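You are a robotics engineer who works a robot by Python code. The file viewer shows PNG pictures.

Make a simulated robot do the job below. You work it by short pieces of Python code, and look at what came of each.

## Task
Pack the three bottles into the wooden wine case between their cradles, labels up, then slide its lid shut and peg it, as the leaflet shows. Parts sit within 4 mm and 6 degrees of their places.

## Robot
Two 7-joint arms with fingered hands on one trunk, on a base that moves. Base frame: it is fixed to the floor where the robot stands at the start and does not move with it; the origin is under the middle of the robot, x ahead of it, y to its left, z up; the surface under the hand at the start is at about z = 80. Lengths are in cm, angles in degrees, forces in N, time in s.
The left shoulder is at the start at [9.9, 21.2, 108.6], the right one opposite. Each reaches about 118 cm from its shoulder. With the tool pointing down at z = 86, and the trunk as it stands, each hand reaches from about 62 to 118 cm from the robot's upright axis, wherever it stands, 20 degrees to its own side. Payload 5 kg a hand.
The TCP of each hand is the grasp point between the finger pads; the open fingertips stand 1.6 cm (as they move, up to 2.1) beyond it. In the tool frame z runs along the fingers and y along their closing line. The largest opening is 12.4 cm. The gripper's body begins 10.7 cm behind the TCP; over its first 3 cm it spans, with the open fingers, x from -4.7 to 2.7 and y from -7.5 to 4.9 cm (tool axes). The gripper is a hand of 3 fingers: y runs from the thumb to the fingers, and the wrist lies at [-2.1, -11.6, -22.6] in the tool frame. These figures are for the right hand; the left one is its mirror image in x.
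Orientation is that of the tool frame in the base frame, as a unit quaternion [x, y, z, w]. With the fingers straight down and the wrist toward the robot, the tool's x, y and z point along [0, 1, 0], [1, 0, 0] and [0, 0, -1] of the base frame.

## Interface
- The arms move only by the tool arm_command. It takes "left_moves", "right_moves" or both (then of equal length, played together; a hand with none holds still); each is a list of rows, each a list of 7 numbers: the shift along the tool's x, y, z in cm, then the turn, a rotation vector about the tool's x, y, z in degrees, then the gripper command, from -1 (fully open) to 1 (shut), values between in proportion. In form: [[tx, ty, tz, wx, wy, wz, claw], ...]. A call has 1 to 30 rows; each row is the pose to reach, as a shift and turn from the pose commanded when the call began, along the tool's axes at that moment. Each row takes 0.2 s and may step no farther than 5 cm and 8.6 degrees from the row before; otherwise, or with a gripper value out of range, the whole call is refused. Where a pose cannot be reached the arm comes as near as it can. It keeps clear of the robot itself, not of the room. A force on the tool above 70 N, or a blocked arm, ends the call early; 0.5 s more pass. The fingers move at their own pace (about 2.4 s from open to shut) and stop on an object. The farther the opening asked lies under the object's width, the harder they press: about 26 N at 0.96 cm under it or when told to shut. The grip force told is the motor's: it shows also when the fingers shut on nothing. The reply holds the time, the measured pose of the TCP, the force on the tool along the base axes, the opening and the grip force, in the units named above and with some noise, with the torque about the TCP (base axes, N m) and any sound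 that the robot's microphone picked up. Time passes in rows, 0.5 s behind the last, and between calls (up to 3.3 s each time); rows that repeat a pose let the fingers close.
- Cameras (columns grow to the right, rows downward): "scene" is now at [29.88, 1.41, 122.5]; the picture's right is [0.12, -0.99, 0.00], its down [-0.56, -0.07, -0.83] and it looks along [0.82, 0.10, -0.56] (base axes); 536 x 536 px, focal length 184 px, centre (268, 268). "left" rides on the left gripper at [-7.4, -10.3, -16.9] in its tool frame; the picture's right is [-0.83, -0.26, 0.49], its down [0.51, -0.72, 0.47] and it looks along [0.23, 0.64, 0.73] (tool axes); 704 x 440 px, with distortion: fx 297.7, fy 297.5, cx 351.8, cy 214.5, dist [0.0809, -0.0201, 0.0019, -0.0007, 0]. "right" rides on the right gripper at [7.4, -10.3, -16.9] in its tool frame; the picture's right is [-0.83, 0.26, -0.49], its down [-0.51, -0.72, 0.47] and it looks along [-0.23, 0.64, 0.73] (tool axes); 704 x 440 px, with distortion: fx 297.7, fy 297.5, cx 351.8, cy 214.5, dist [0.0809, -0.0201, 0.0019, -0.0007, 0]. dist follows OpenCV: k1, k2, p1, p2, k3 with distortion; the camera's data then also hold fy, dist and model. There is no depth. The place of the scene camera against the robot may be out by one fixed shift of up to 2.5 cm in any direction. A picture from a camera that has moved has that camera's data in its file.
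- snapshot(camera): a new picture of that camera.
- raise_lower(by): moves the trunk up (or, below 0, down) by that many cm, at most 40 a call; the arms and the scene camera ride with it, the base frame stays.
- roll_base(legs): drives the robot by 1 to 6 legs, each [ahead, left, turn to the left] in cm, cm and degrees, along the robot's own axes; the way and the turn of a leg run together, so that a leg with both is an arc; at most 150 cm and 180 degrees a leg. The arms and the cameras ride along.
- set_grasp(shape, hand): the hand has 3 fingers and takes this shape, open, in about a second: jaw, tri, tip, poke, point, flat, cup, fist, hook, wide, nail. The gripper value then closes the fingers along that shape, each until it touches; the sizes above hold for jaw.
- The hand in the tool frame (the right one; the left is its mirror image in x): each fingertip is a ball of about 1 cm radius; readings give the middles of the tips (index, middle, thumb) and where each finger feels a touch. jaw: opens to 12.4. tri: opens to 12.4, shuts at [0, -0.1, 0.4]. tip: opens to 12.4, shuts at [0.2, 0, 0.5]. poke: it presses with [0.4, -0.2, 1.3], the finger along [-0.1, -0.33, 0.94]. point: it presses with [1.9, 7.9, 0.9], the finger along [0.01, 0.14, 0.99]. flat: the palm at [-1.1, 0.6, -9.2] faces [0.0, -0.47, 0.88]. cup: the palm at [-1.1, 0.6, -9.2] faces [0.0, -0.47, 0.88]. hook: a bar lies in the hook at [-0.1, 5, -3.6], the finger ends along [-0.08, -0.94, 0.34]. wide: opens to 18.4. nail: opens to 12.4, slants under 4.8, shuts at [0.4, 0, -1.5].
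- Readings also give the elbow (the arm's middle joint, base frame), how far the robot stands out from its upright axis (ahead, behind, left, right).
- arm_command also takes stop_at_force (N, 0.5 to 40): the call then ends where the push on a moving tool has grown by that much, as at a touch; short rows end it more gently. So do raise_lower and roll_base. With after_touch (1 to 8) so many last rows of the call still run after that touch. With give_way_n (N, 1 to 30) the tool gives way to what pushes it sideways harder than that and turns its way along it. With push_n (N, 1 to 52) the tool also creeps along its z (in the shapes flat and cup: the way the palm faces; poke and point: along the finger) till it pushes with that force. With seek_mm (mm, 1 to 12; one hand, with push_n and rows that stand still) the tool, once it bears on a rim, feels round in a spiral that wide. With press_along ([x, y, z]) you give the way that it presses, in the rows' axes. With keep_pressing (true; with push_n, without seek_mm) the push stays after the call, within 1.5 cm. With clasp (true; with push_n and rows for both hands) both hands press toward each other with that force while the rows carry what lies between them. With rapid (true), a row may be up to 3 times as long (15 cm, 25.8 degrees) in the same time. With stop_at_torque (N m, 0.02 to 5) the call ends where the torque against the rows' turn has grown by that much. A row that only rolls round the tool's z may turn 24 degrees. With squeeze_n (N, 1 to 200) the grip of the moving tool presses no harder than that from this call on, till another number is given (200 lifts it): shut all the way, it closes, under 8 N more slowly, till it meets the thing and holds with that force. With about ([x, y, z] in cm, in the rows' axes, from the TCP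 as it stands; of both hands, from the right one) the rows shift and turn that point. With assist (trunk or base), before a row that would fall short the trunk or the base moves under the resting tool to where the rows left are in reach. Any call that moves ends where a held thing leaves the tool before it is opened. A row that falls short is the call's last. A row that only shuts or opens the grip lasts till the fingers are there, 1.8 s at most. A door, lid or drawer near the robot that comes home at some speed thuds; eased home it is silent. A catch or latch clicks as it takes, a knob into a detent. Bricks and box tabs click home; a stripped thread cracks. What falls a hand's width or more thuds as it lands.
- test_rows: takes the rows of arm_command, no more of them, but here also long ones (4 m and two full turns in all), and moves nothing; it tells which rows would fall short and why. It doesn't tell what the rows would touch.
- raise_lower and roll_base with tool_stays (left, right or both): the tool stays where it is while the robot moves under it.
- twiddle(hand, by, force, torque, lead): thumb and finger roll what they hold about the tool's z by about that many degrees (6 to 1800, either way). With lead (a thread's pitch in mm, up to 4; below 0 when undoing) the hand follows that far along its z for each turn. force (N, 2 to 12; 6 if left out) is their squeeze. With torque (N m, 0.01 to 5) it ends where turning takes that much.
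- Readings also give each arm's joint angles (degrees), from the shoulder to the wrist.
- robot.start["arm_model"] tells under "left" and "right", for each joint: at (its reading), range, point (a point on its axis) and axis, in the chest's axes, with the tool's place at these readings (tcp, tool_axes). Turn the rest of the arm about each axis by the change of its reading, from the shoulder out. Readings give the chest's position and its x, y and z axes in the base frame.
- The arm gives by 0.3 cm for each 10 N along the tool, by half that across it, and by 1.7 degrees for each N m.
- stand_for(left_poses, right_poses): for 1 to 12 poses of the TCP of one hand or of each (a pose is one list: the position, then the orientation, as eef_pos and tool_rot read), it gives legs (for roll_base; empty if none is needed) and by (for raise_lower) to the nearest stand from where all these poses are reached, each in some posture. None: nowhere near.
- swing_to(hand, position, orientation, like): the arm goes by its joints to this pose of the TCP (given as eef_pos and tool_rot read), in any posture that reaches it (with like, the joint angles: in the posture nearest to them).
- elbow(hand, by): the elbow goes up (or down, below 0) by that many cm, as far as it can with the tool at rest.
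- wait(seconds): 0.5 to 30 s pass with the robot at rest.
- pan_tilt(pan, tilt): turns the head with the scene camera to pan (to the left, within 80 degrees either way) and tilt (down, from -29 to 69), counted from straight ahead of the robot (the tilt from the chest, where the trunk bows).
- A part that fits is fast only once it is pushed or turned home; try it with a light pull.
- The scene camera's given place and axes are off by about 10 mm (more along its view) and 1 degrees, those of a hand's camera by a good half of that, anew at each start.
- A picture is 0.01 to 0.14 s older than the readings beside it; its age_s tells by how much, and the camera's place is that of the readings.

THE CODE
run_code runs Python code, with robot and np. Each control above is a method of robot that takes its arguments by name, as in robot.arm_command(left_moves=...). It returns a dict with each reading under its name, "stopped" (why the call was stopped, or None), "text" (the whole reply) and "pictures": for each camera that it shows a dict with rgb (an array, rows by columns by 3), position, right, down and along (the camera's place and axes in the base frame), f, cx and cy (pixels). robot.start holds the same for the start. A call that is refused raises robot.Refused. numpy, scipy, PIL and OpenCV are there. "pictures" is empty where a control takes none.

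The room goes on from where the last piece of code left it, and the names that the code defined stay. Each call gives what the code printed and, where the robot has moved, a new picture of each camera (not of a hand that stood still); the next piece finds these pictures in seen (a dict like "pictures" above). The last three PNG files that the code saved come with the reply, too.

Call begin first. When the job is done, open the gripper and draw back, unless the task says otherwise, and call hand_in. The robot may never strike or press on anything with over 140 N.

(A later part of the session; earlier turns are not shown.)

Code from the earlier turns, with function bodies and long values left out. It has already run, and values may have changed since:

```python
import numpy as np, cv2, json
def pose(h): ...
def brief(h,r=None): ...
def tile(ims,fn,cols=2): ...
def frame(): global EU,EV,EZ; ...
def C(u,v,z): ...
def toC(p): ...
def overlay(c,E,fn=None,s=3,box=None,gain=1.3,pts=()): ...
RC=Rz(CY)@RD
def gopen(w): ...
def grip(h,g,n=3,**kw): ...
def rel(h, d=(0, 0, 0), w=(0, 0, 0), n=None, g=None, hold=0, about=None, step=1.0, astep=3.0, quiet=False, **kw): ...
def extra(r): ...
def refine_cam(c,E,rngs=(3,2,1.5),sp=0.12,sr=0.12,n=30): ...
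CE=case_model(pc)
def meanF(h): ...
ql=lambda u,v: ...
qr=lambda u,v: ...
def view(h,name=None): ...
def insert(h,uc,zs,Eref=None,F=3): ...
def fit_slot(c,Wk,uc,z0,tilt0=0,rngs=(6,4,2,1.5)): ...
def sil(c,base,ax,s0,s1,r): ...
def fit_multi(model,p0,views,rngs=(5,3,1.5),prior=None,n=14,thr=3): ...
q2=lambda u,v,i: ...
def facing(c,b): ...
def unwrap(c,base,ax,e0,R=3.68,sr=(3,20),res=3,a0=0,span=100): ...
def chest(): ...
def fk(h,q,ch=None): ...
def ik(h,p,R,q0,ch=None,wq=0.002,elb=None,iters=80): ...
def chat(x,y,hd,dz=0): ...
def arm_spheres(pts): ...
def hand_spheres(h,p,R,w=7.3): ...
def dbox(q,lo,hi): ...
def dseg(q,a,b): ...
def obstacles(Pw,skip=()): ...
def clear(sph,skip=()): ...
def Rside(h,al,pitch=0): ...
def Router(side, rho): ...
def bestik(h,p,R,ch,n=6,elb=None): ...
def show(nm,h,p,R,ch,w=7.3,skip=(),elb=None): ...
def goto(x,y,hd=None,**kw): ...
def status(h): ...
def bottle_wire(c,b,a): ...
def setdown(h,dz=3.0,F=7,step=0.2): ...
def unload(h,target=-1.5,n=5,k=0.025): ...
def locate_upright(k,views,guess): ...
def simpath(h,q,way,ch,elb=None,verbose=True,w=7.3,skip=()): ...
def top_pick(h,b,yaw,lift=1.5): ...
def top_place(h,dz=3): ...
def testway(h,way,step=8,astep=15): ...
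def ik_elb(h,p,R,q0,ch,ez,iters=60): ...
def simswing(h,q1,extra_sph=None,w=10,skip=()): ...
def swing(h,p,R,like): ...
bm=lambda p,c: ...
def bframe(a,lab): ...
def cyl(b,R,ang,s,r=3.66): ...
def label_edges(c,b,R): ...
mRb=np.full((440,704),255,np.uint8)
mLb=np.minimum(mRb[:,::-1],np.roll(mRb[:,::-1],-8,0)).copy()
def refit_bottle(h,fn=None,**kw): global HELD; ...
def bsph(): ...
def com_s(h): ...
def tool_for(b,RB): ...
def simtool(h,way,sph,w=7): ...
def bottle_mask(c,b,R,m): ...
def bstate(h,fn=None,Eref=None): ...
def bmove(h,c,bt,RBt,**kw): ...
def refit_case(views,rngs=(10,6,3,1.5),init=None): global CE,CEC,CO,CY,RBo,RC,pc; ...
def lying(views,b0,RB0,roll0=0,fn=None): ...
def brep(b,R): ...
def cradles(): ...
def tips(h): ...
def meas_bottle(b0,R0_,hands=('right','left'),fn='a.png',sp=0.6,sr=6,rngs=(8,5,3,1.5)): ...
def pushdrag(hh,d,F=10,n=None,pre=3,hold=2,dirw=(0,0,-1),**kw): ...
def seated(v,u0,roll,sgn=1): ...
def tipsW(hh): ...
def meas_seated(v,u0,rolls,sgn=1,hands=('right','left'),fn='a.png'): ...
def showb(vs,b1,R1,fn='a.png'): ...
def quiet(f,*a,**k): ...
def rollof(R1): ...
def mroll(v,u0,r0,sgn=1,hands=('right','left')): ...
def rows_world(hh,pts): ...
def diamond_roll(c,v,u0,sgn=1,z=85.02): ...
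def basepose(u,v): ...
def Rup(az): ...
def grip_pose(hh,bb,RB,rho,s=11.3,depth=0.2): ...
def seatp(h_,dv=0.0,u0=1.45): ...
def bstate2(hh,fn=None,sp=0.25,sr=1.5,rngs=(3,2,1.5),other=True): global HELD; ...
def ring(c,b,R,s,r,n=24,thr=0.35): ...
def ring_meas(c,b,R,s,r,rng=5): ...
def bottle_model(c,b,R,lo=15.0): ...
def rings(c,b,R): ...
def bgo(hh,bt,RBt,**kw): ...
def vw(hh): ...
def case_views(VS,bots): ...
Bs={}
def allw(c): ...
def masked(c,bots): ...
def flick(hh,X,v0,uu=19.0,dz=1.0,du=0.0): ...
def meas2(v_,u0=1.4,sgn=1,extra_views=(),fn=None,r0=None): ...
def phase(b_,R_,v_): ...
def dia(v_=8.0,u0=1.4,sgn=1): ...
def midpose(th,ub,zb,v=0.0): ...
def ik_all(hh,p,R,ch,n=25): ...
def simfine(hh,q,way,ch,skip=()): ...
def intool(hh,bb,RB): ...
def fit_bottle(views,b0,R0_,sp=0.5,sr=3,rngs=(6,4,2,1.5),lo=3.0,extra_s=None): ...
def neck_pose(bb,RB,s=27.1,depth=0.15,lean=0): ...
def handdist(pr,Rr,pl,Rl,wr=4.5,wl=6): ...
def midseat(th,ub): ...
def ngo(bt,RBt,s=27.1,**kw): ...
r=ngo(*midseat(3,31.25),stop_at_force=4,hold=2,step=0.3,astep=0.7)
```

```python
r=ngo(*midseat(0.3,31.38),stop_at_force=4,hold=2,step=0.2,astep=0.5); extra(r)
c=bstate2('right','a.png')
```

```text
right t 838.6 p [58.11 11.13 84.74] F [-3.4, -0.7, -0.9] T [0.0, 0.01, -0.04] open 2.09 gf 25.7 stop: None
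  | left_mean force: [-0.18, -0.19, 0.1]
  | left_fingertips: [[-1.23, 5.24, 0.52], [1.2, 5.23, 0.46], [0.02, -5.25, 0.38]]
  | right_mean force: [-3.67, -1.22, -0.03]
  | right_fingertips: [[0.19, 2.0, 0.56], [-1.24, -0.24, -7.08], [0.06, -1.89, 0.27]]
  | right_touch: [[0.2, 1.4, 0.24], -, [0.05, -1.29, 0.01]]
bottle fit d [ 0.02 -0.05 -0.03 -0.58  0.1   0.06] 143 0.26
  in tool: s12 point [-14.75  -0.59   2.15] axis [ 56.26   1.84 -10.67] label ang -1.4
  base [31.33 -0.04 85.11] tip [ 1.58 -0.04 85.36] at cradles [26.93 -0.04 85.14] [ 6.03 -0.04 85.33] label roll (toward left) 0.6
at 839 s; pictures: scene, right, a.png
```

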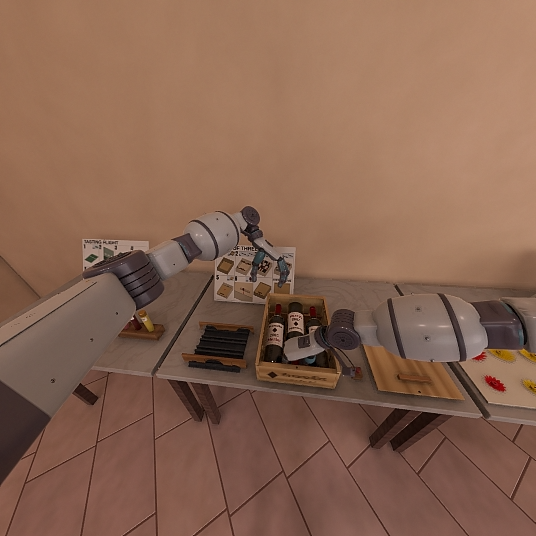

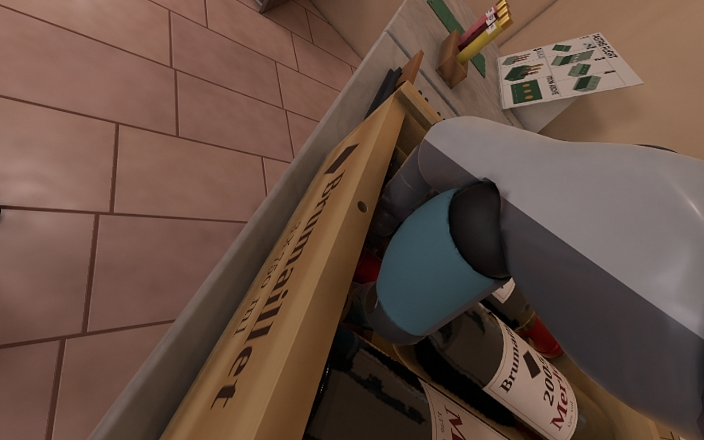

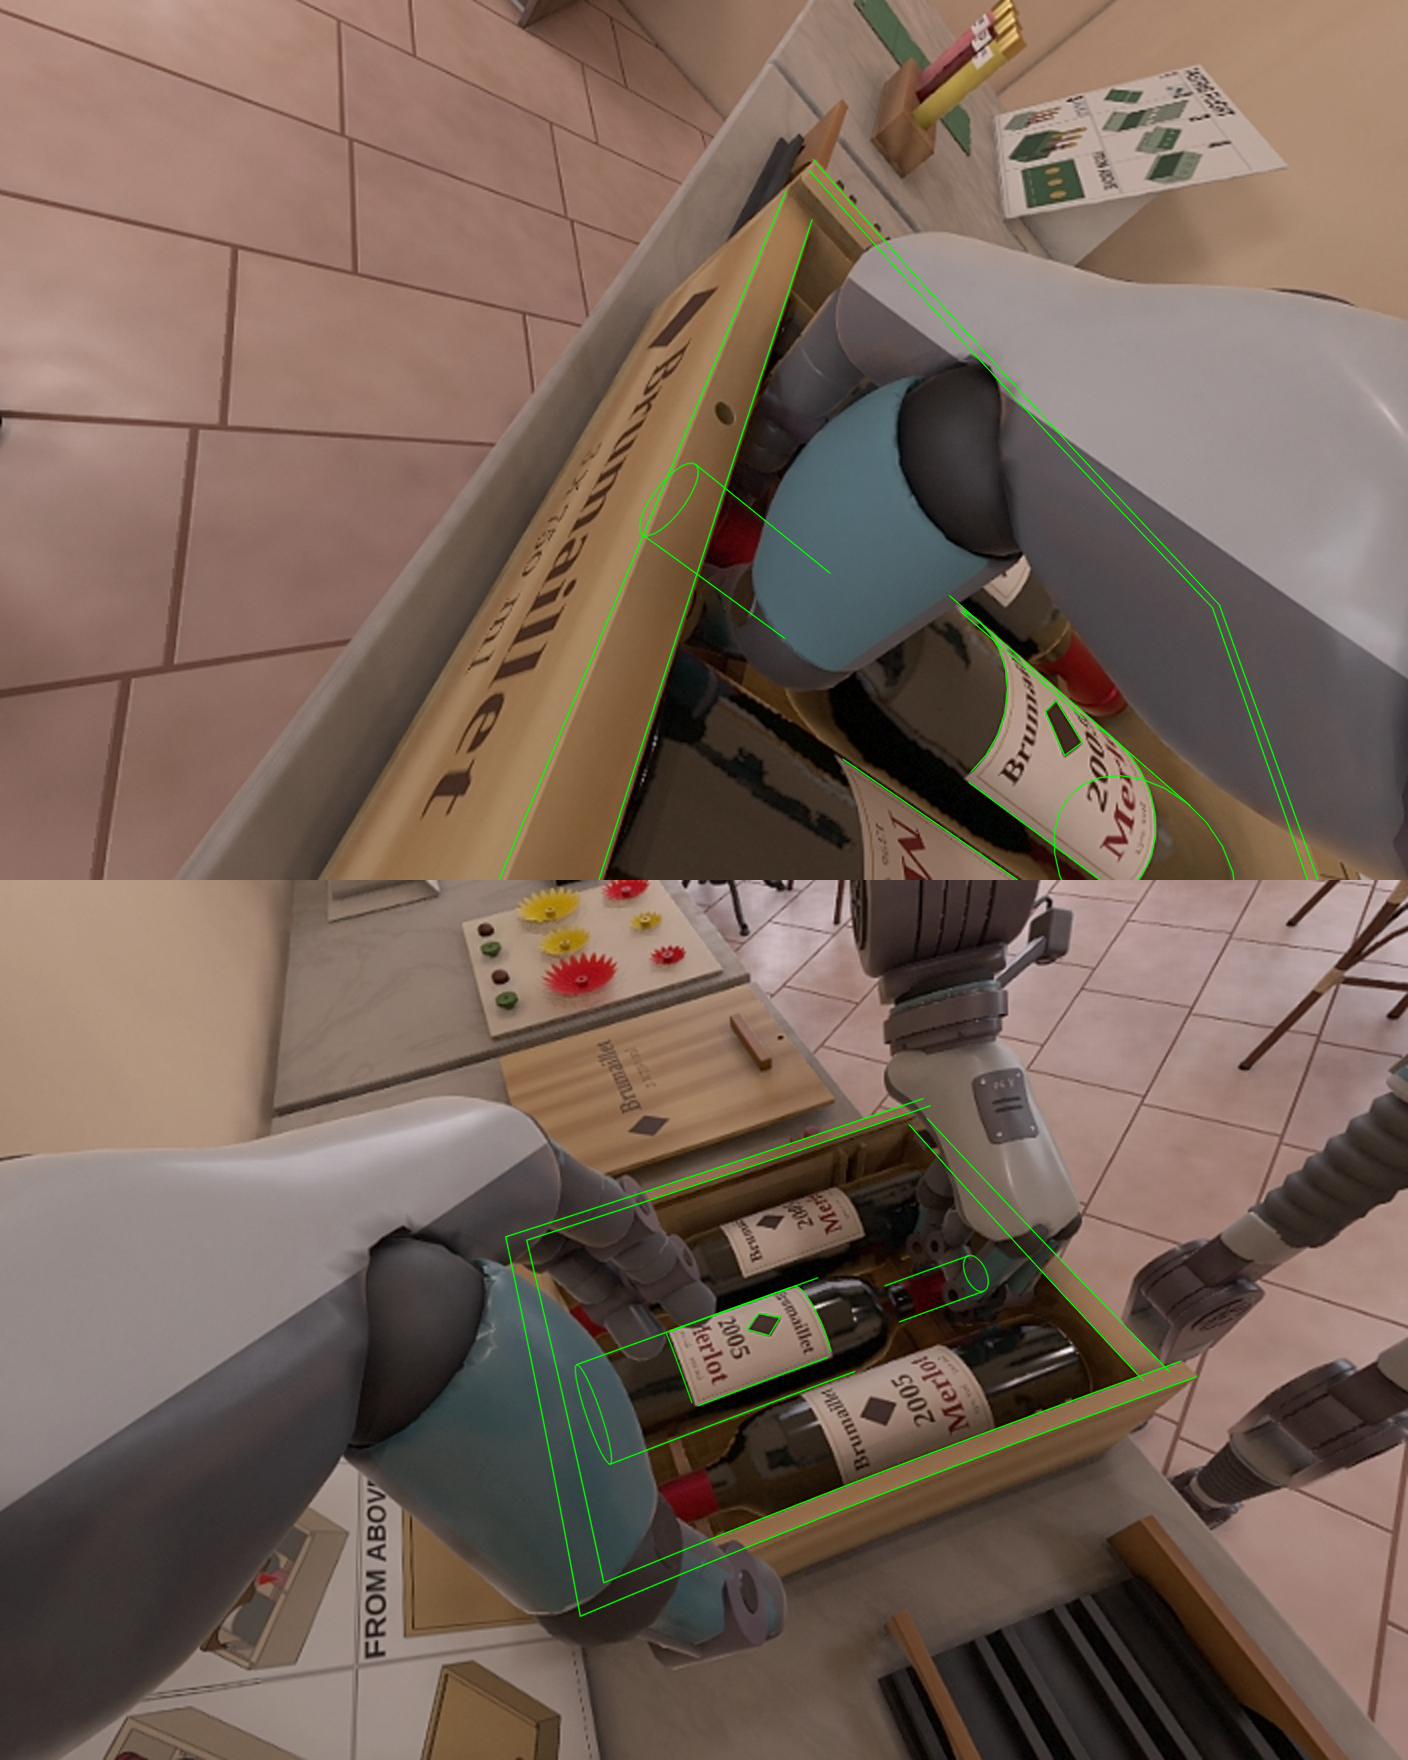

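```python
for i in range(4):
    r=rel('right',-0.1*EZ-0.01*EU,n=1,hold=4,quiet=True); F=meanF('right'); print(toC(pose('right')[0]),np.round([F@EU,F@EV,F[2]],2),r['stopped'])
    if F[2]>3.0: break
extra(r)
c=bstate2('right','a.png')
```

```text
[ 4.39  0.05 84.65] [-3.05 -0.94 -0.06] None
[ 4.39  0.03 84.6 ] [-0.53 -0.85  1.52] None
[ 4.47 -0.04 84.46] [ 0.29 -1.86  2.82] None
[ 4.46 -0.06 84.41] [-0.34 -1.07  4.15] None
  | left_mean force: [-0.08, -0.16, -0.33]
  | left_fingertips: [[-1.23, 5.24, 0.52], [1.2, 5.23, 0.46], [0.02, -5.25, 0.38]]
  | right_mean force: [-0.18, -1.11, 4.15]
  | right_fingertips: [[0.22, 1.94, 0.33], [-1.24, -0.24, -7.08], [0.0, -1.88, 0.37]]
  | right_touch: [[0.18, 1.35, 0.11], -, [-0.14, -1.29, -0.14]]
bottle fit d [ 0.07  0.15  0.16 -0.6  -0.48  0.11] 141 0.39
  in tool: s12 point [-14.88  -0.46   2.02] axis [ 56.34   1.72 -10.3 ] label ang -2.1
  base [31.48 -0.04 85.13] tip [ 1.73 -0.07 85.17] at cradles [27.08 -0.04 85.13] [ 6.18 -0.07 85.16] label roll (toward left) 1.1
at 843 s; pictures: scene, a.png
```

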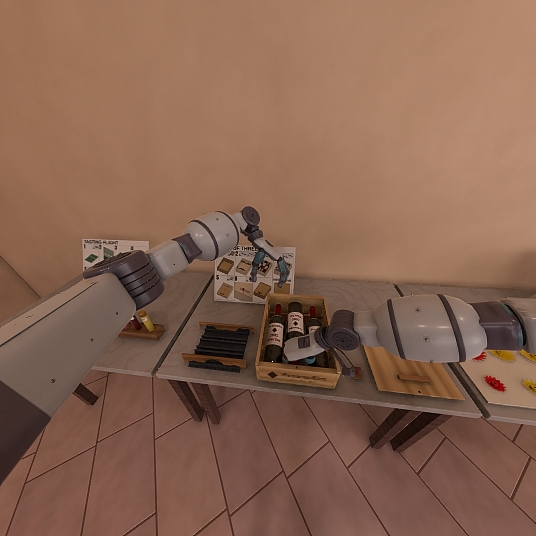

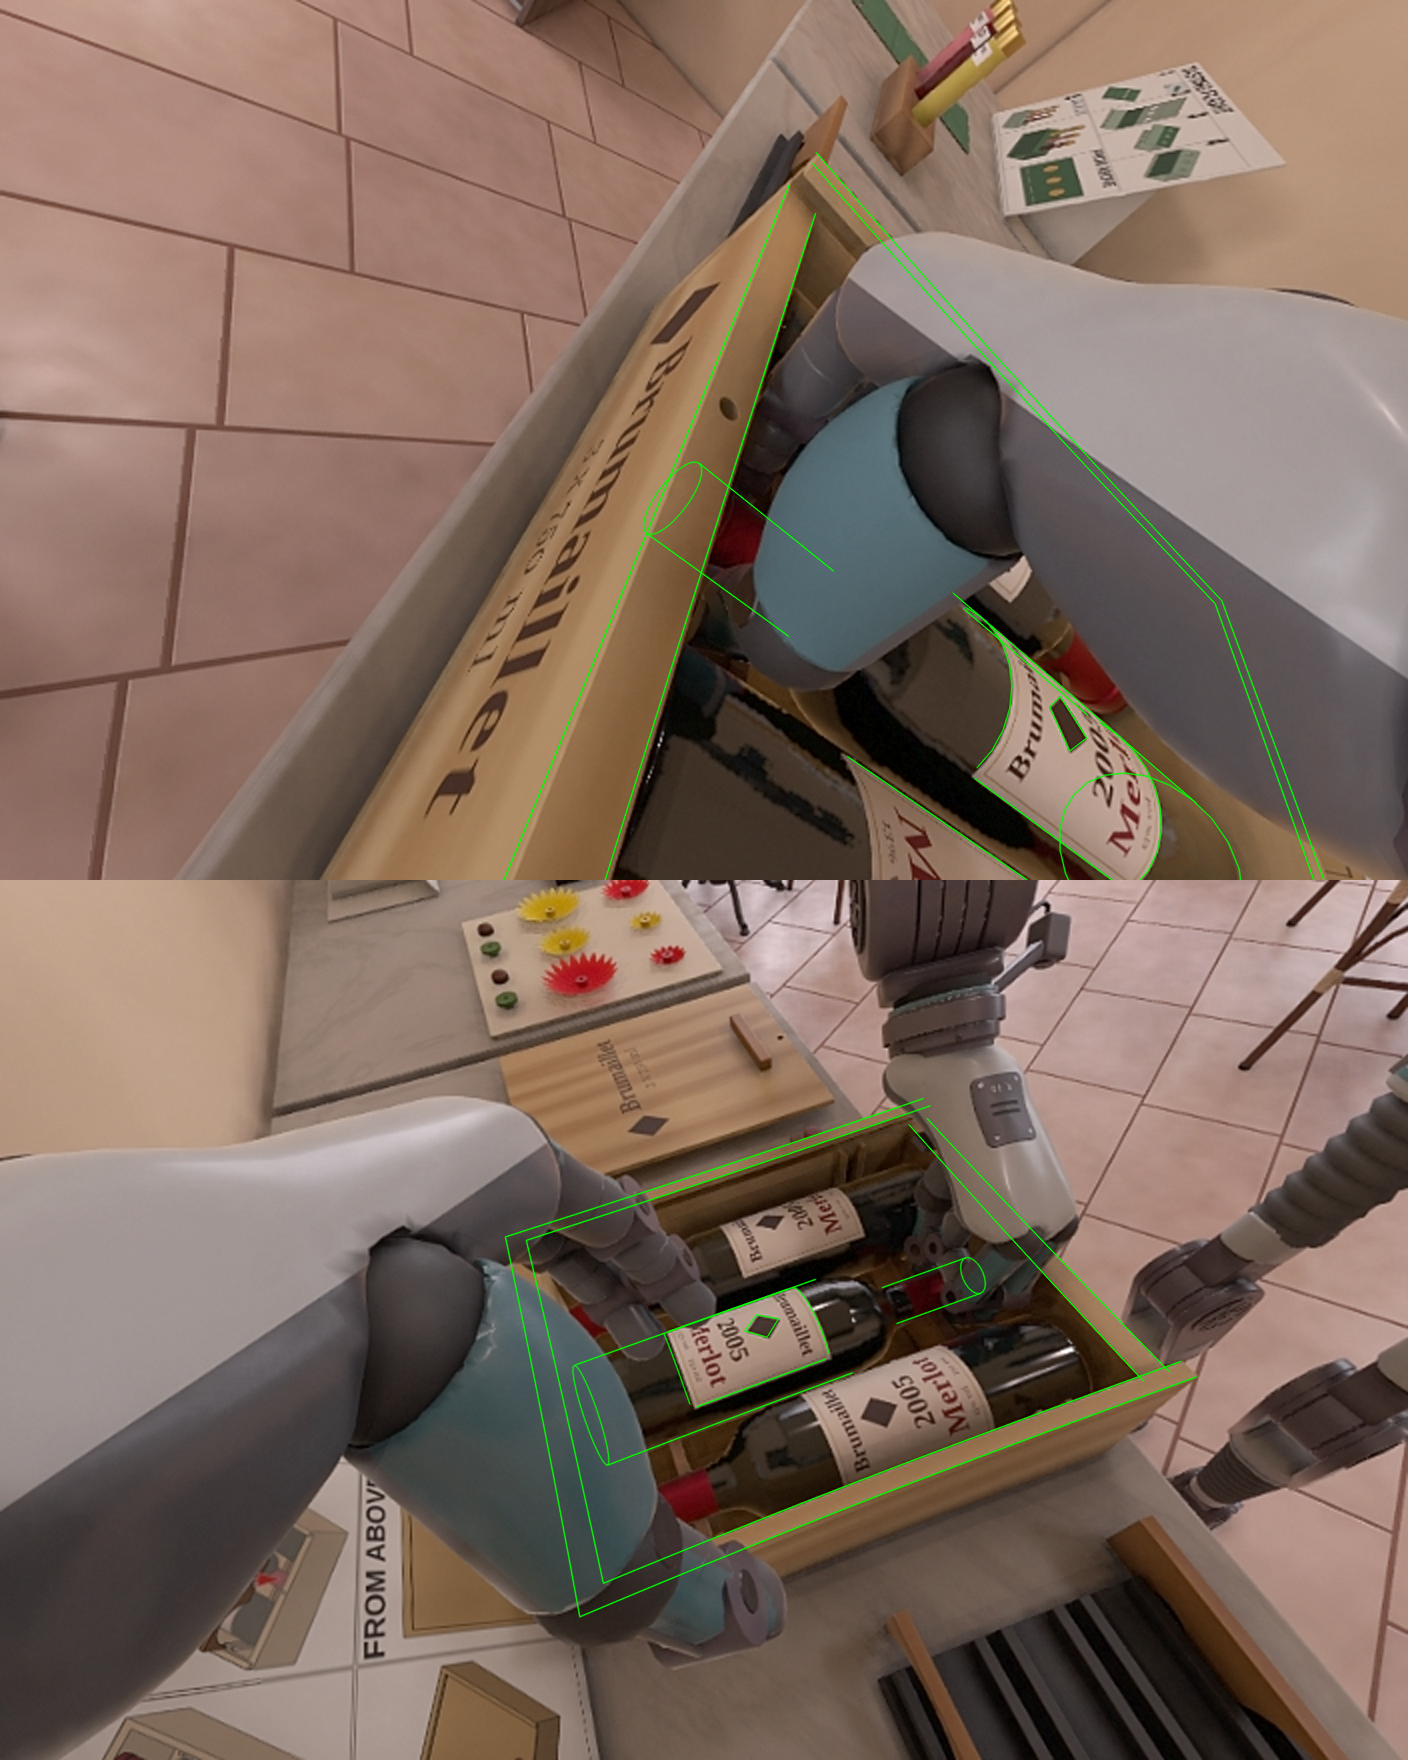

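```python
r=grip('right',gopen(3.0),n=6); brief('right',r); extra(r)
print(tipsW('right'))
c=bstate2('right','a.png')
```

```text
right t 845.7 p [58.22 11.21 84.47] F [-1.4, 3.9, -0.2] T [-0.12, -0.02, -0.05] open 2.79 gf 0.0 stop: None
  | left_mean force: [0.05, -0.1, 0.04]
  | left_fingertips: [[-1.23, 5.24, 0.52], [1.2, 5.23, 0.46], [0.02, -5.25, 0.38]]
  | right_mean force: [-1.09, 2.27, 0.18]
  | right_fingertips: [[0.21, 2.16, 0.55], [-1.24, -0.24, -7.08], [0.06, -2.24, 0.35]]
  | right_touch: [-, -, [0.26, -4.62, -1.83]]
[[ 4.35  2.36 83.92]
 [ 4.48 -0.14 91.65]
 [ 4.58 -2.04 84.09]]
bottle fit d [ 0.01 -0.1  -0.02 -0.01  0.15 -0.24] 141 0.31
  in tool: s12 point [-14.86  -0.56   2.04] axis [ 56.3    1.97 -10.45] label ang -2.1
  base [31.47 -0.07 85.12] tip [ 1.72  0.13 85.23] at cradles [27.07 -0.04 85.14] [ 6.17  0.1  85.22] label roll (toward left) 1.3
at 846 s; pictures: scene, right, a.png
```

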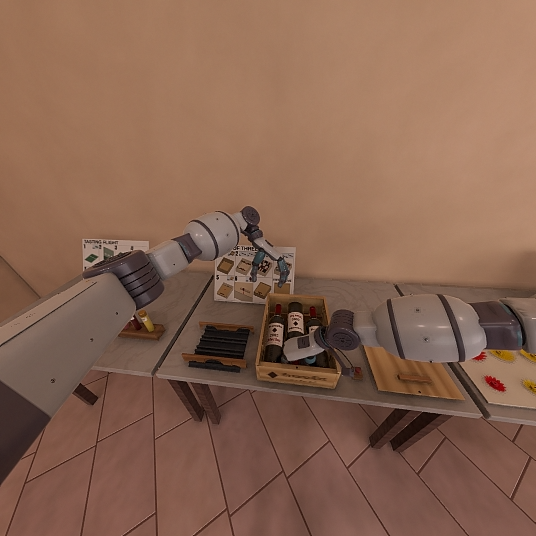

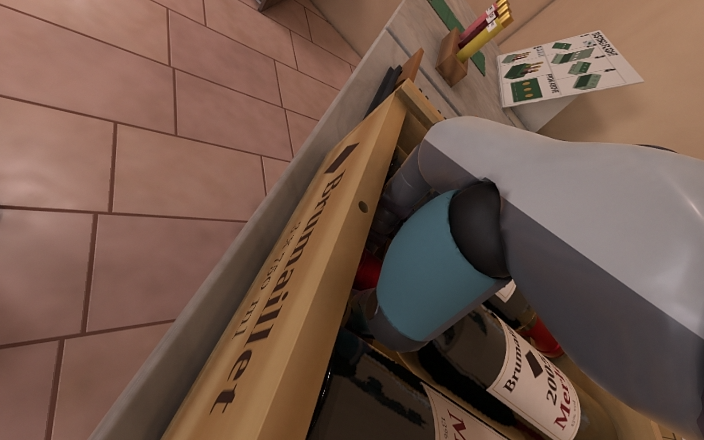

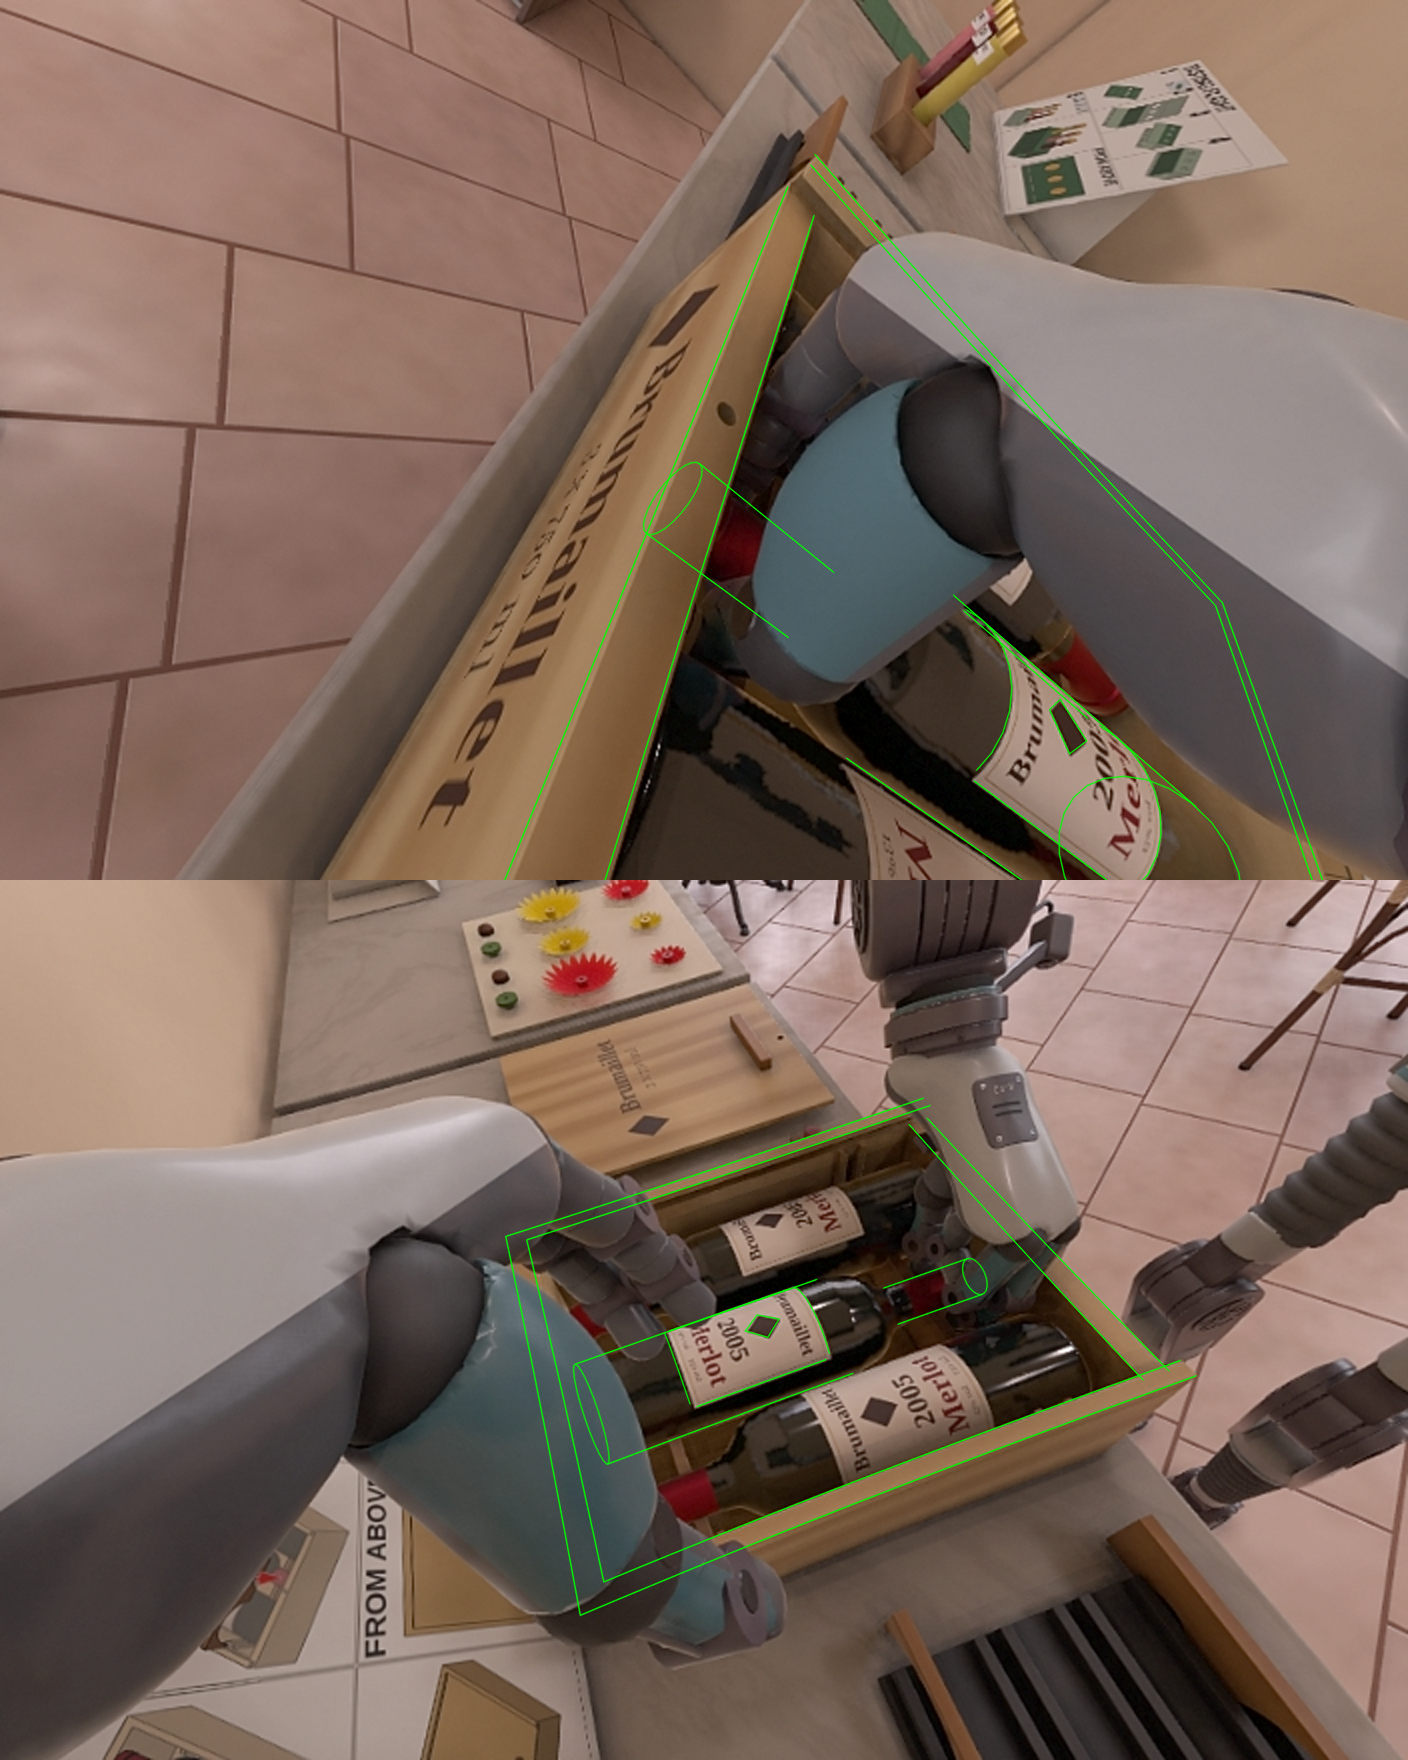

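```python
r=rel('right',0.02*EV,-2.0*EU,about=C(4.45,0.1,84.0),n=3,hold=3); extra(r); print(tipsW('right'))
```

```text
right t 847.1 p [58.19 11.22 84.42] F [-1.9, 1.1, 1.7] T [-0.04, 0.0, 0.0] open 2.85 gf 0.0 stop: None
  | left_mean force: [-0.15, -0.16, 0.28]
  | left_fingertips: [[-1.23, 5.24, 0.52], [1.2, 5.23, 0.46], [0.02, -5.25, 0.38]]
  | right_mean force: [-1.77, 1.44, 1.46]
  | right_fingertips: [[0.2, 2.08, 0.4], [-1.24, -0.24, -7.08], [0.02, -2.42, 0.29]]
  | right_touch: [[0.42, 4.64, -2.56], -, [0.15, -4.7, -1.83]]
[[ 4.29  2.28 83.96]
 [ 4.42  0.07 91.61]
 [ 4.61 -2.21 84.17]]
at 847 s; pictures: scene
```

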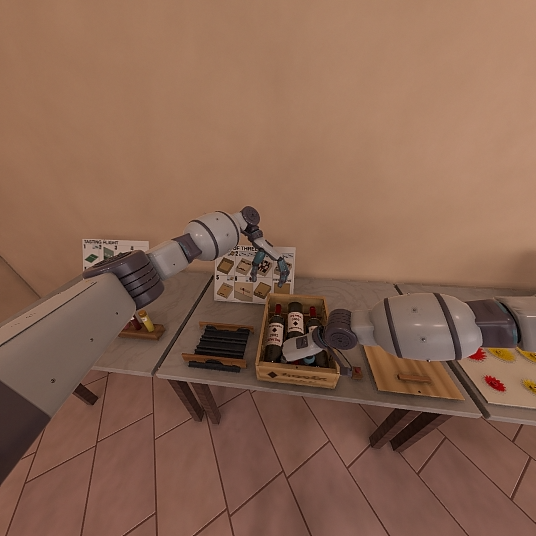

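```python
r=grip('right',gopen(2.55),n=5); brief('right',r); extra(r)
print(tipsW('right'))
```

```text
right t 849.3 p [58.22 11.1  84.24] F [-1.0, 1.2, 3.6] T [-0.06, 0.02, -0.05] open 2.55 gf 0.1 stop: None
  | left_mean force: [-0.03, 0.22, -0.15]
  | left_fingertips: [[-1.23, 5.24, 0.52], [1.2, 5.23, 0.46], [0.02, -5.25, 0.38]]
  | right_mean force: [-0.99, 0.59, 0.78]
  | right_fingertips: [[0.16, 2.19, 0.48], [-1.27, -0.54, -5.73], [-0.06, -2.43, 0.37]]
  | right_touch: [[0.4, 4.59, -2.71], -, [0.24, -4.6, -1.68]]
[[ 4.36  2.26 83.71]
 [ 4.72 -0.36 90.11]
 [ 4.71 -2.34 83.92]]
at 849 s; pictures: scene
```

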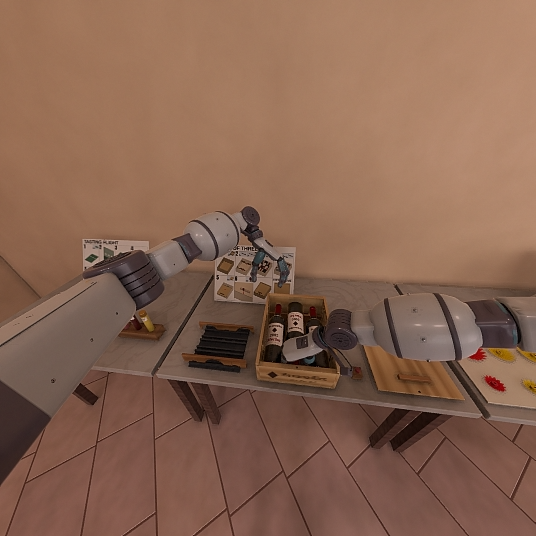

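```python
for i in range(7):
    r=rel('right',(0.2 if i<3 else 0.4)*EZ,n=2,hold=3,quiet=True); F=meanF('right'); print(toC(pose('right')[0]),np.round([F@EU,F@EV,F[2]],2),r['stopped'],r.get('right_touch'),r['right_opening'])
    if np.linalg.norm(F)>5: break
extra(r)
```

```text
[ 4.41  0.17 84.34] [-0.54  2.45 -0.26] None [None, None, [0.2, -4.59, -1.69]] 2.42
[ 4.52  0.16 84.49] [-1.23  2.71  0.  ] None [None, None, [-0.87, -2.47, 0.85]] 2.54
[ 4.5   0.25 84.78] [-1.09  0.75 -0.67] None [None, None, [0.22, -4.71, -1.69]] 2.72
[ 4.41  0.07 85.09] [-1.3   0.28 -1.25] None [[0.14, 1.53, 0.41], None, [-0.78, -2.22, 0.74]] 2.64
[ 4.41  0.15 85.54] [-1.46  0.16 -2.33] None [[0.18, 1.51, 0.5], None, [-0.62, -2.06, 0.79]] 2.48
[ 4.55  0.19 85.89] [-1.8   0.69 -1.15] None [[0.2, 1.46, 0.64], None, [-0.48, -2.04, 1.09]] 2.5
[ 4.44  0.04 86.35] [-0.92  0.4   0.38] None [[0.28, 1.43, 0.89], None, [-0.5, -2.1, 1.31]] 2.38
  | left_mean force: [0.13, -0.14, 0.06]
  | left_fingertips: [[-1.23, 5.24, 0.52], [1.2, 5.23, 0.46], [0.02, -5.25, 0.38]]
  | right_mean force: [-0.97, 0.26, 0.38]
  | right_fingertips: [[0.23, 2.19, 0.52], [-1.27, -0.54, -5.73], [0.02, -2.32, 0.43]]
  | right_touch: [[0.28, 1.43, 0.89], -, [-0.5, -2.1, 1.31]]
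at 858 s; pictures: scene, right
```

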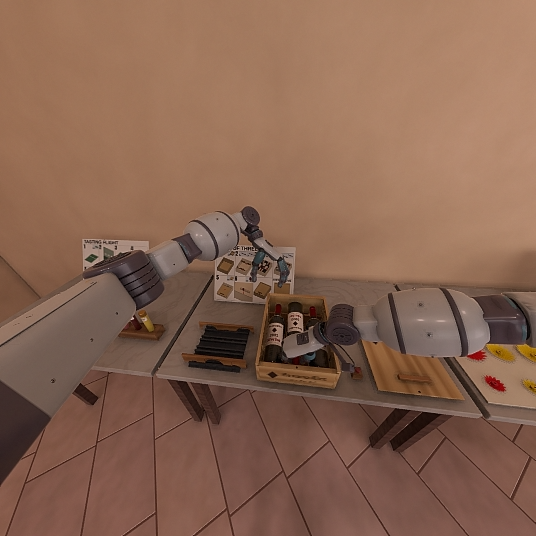

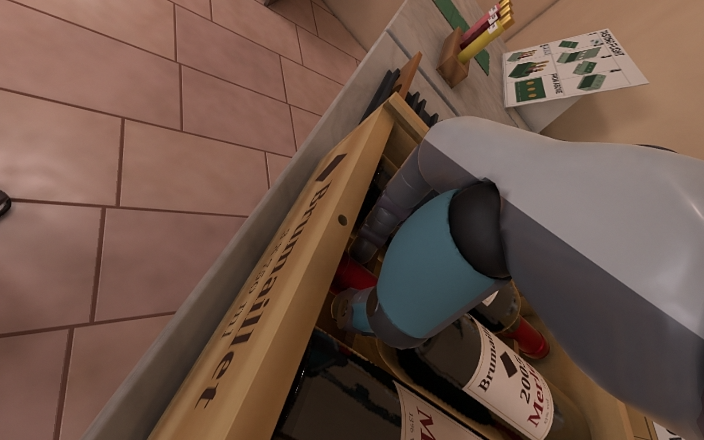

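```python
r=rel('right',-0.2*EU+0.1*EV+0.2*EZ,n=2,hold=2,g=gopen(3.2),quiet=True); extra(r)
r=rel('right',3*EZ,step=0.6,hold=2,stop_at_force=5); extra(r)
r=rel('right',8*EZ,step=2,hold=1)
def all3(fn='a.png',hands=('right','left')):
    global Bs
    vs=[quiet(refine_cam,masked(vw(hh),Bs.values()),CE,rngs=(2.5,1.5),sp=0.08,sr=0.08) for hh in hands]
    for v_,hh in zip(vs,hands): v_['mask']=mRb if hh=='right' else mLb
    return vs
print(Bs.keys())
```

```text
| left_mean force: [-0.37, -0.02, 0.04]
  | left_fingertips: [[-1.23, 5.24, 0.52], [1.2, 5.23, 0.46], [0.02, -5.25, 0.38]]
  | right_mean force: [-0.33, -0.08, 0.32]
  | right_fingertips: [[0.27, 2.57, 0.51], [-1.27, -0.54, -5.73], [0.01, -2.65, 0.44]]
right t 860.8 p [57.99 11.09 89.5 ] F [-0.1, 0.7, -0.2] T [-0.02, 0.0, 0.04] open 3.16 gf 0.0 stop: None
  | left_mean force: [0.13, -0.35, -0.11]
  | left_fingertips: [[-1.23, 5.24, 0.52], [1.2, 5.23, 0.46], [0.02, -5.25, 0.38]]
  | right_mean force: [-0.18, 0.01, 0.47]
  | right_fingertips: [[0.27, 2.57, 0.51], [-1.27, -0.54, -5.73], [0.01, -2.65, 0.44]]
right t 862.3 p [58.07 11.24 97.47] F [0.5, -0.3, -0.3] T [0.03, 0.03, -0.03] open 3.16 gf 0.1 stop: None
dict_keys(['1', '3'])
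at 862 s; pictures: scene, right
```

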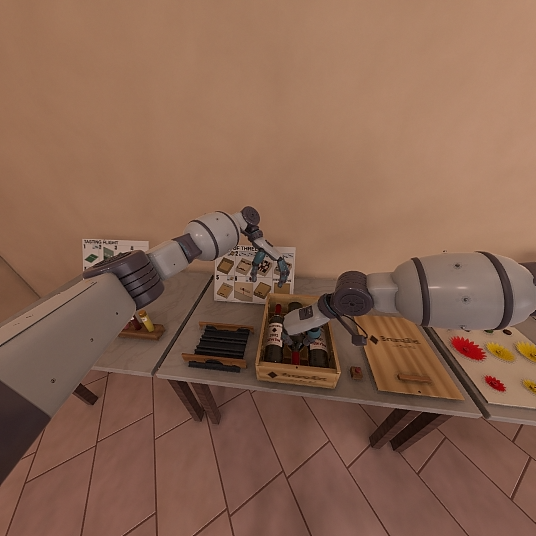

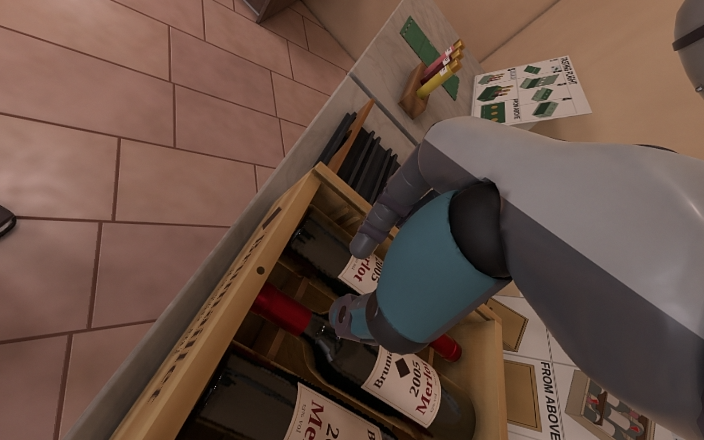

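```python
Bs['2']=seated(0,31.45,1,-1)
vs=all3()
for k,(v_,u0,sg) in {'3':(8,1.45,1),'2':(0,31.45,-1),'1':(-8,1.45,1)}.items():
    d0=diamond_roll(vs[1],v_,u0,sg)
    b_,R_=quiet(fit_bottle,vs,*seated(v_,u0,d0*0.6,sg),sp=0.2,sr=3,rngs=(5,3,2,1.5),lo=3); print(k,'diamond %.1f'%d0,end=' '); brep(b_,R_); Bs[k]=(b_,R_)
tile([overlay(v_,allw(v_),None,2) for v_ in vs],'a.png',1)
```

```text
3 diamond 8.2   base [ 1.33  8.16 84.62] tip [31.08  7.92 84.93] at cradles [ 5.73  8.12 84.67] [26.63  7.96 84.89] label roll (toward left) 5.6
2 diamond 4.7   base [31.38 -0.15 85.  ] tip [ 1.63 -0.05 85.03] at cradles [26.98 -0.14 85.  ] [ 6.08 -0.07 85.03] label roll (toward left) 5.9
1 diamond -9.7   base [ 1.39 -7.99 85.12] tip [31.14 -8.11 85.03] at cradles [ 5.79 -8.01 85.11] [26.69 -8.09 85.05] label roll (toward left) -8.4
at 862 s; pictures: a.png
```

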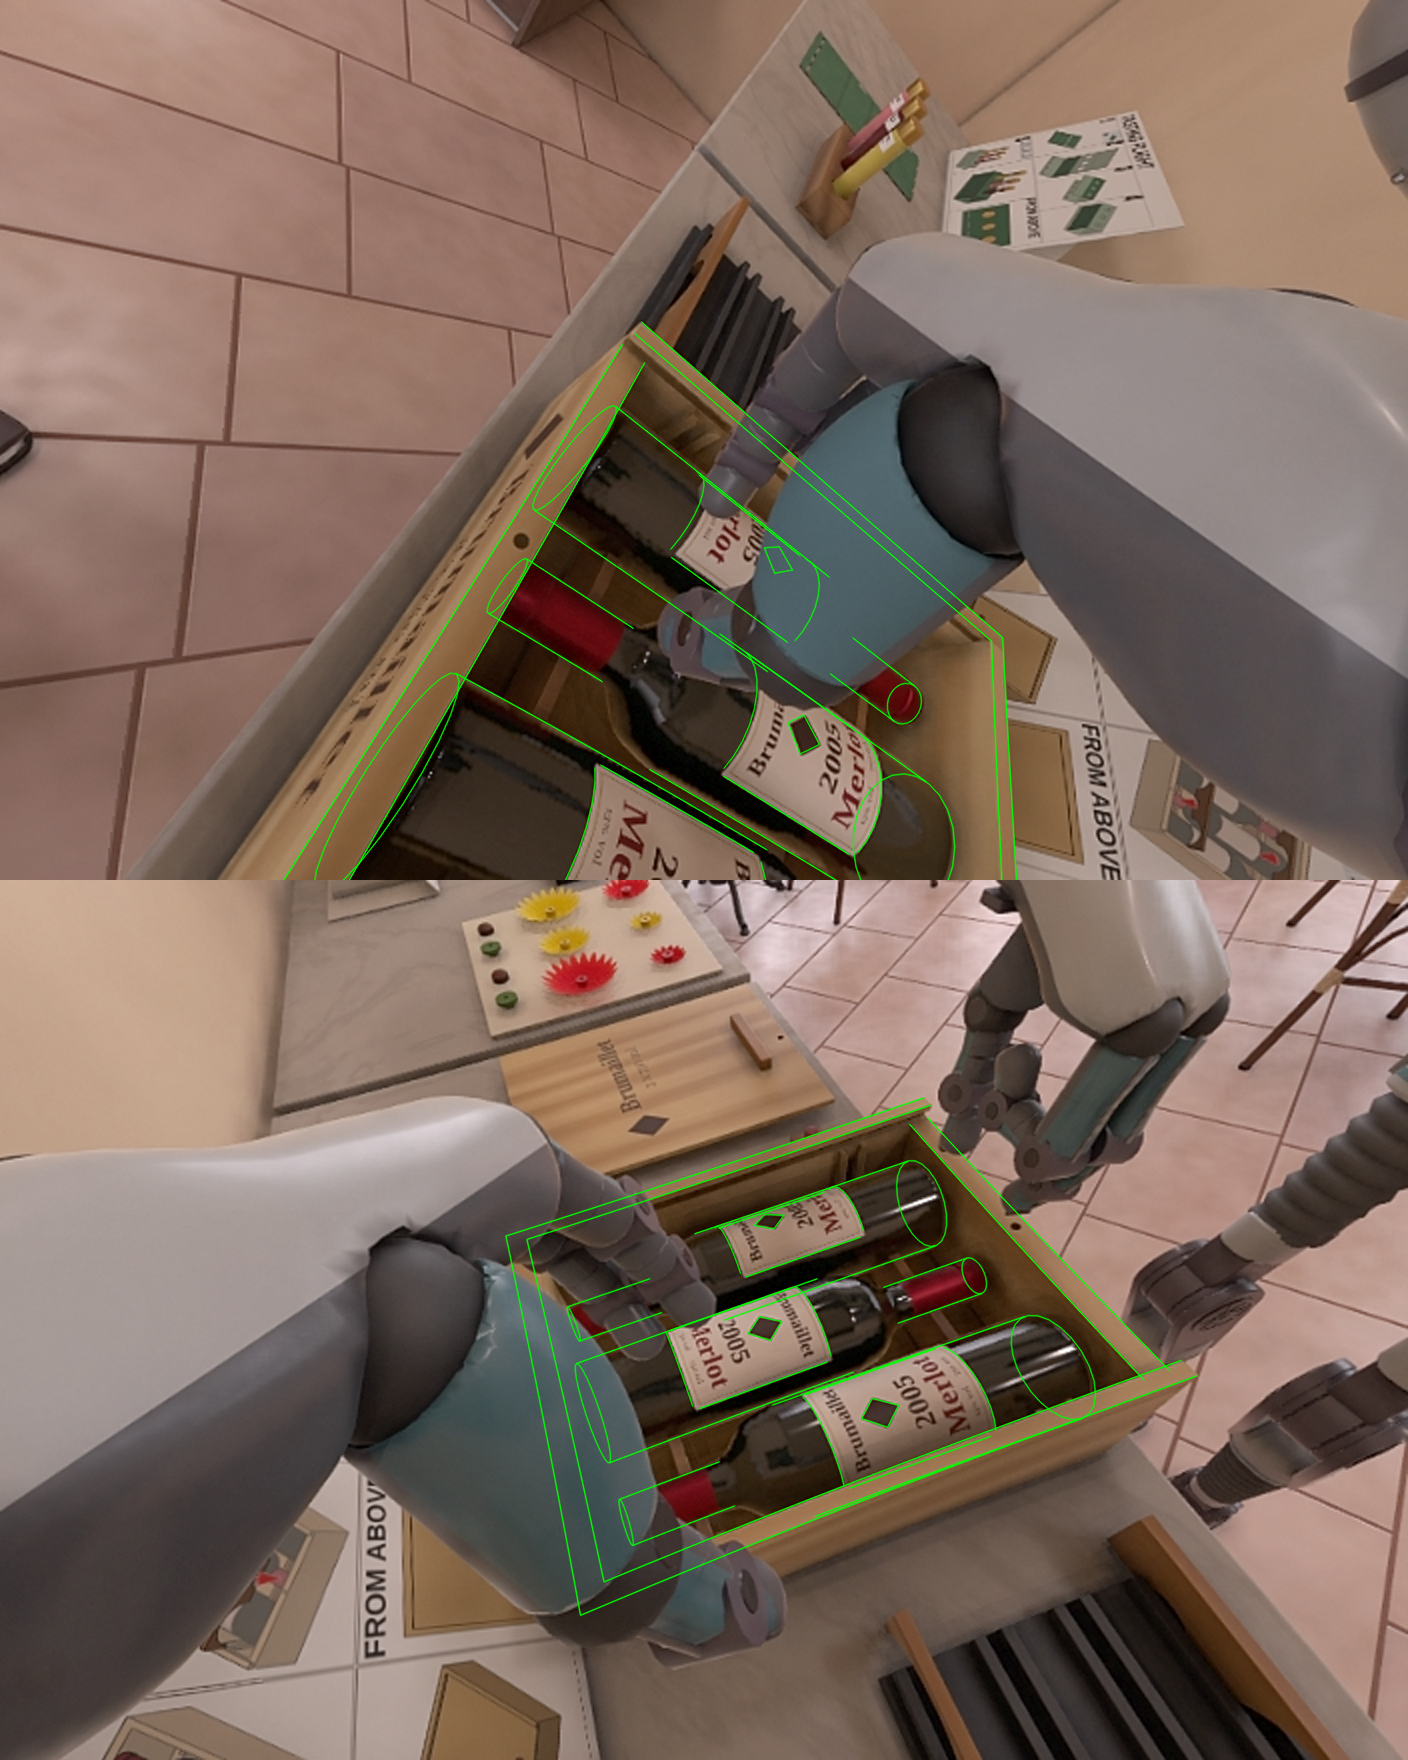

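```python
pL,RL=pose('left'); pR,RR=pose('right')
print(toC(pL),np.round(RC.T@RL,2) if False else '', np.round(np.array([EU,EV,EZ])@RL,2), np.round(np.array([EU,EV,EZ])@RR,2))
testway('left',[(pL+10*EV+3*EZ,RL)])
Rq=np.array([-EU,EV,-EZ]).T
testway('right',[(C(27,0,101),Rq)])
simtool('left',[(pL+10*EV+3*EZ,RL)],[])
```

```text
[ 25.6   12.35 104.15]  [[ 0.92 -0.06 -0.39]
 [-0.02 -0.99  0.11]
 [-0.39 -0.09 -0.92]] [[-0.98 -0.03  0.18]
 [-0.04  1.   -0.01]
 [-0.18 -0.02 -0.98]]
2 rows: every row is in reach
left fingertips at the last pose, as now bent (base frame): [[75.0, 31.1, 106.9], [77.3, 31.4, 106.0], [75.2, 41.6, 107.4]]
3 rows: every row is in reach
right fingertips at the last pose, as now bent (base frame): [[79.9, 17.0, 100.5], [81.9, 14.2, 106.7], [80.9, 11.8, 100.6]]
tool path clearance (np.float64(11.5), 'caseL', 9, np.float64(0.09))
at 862 s; pictures: scene
```

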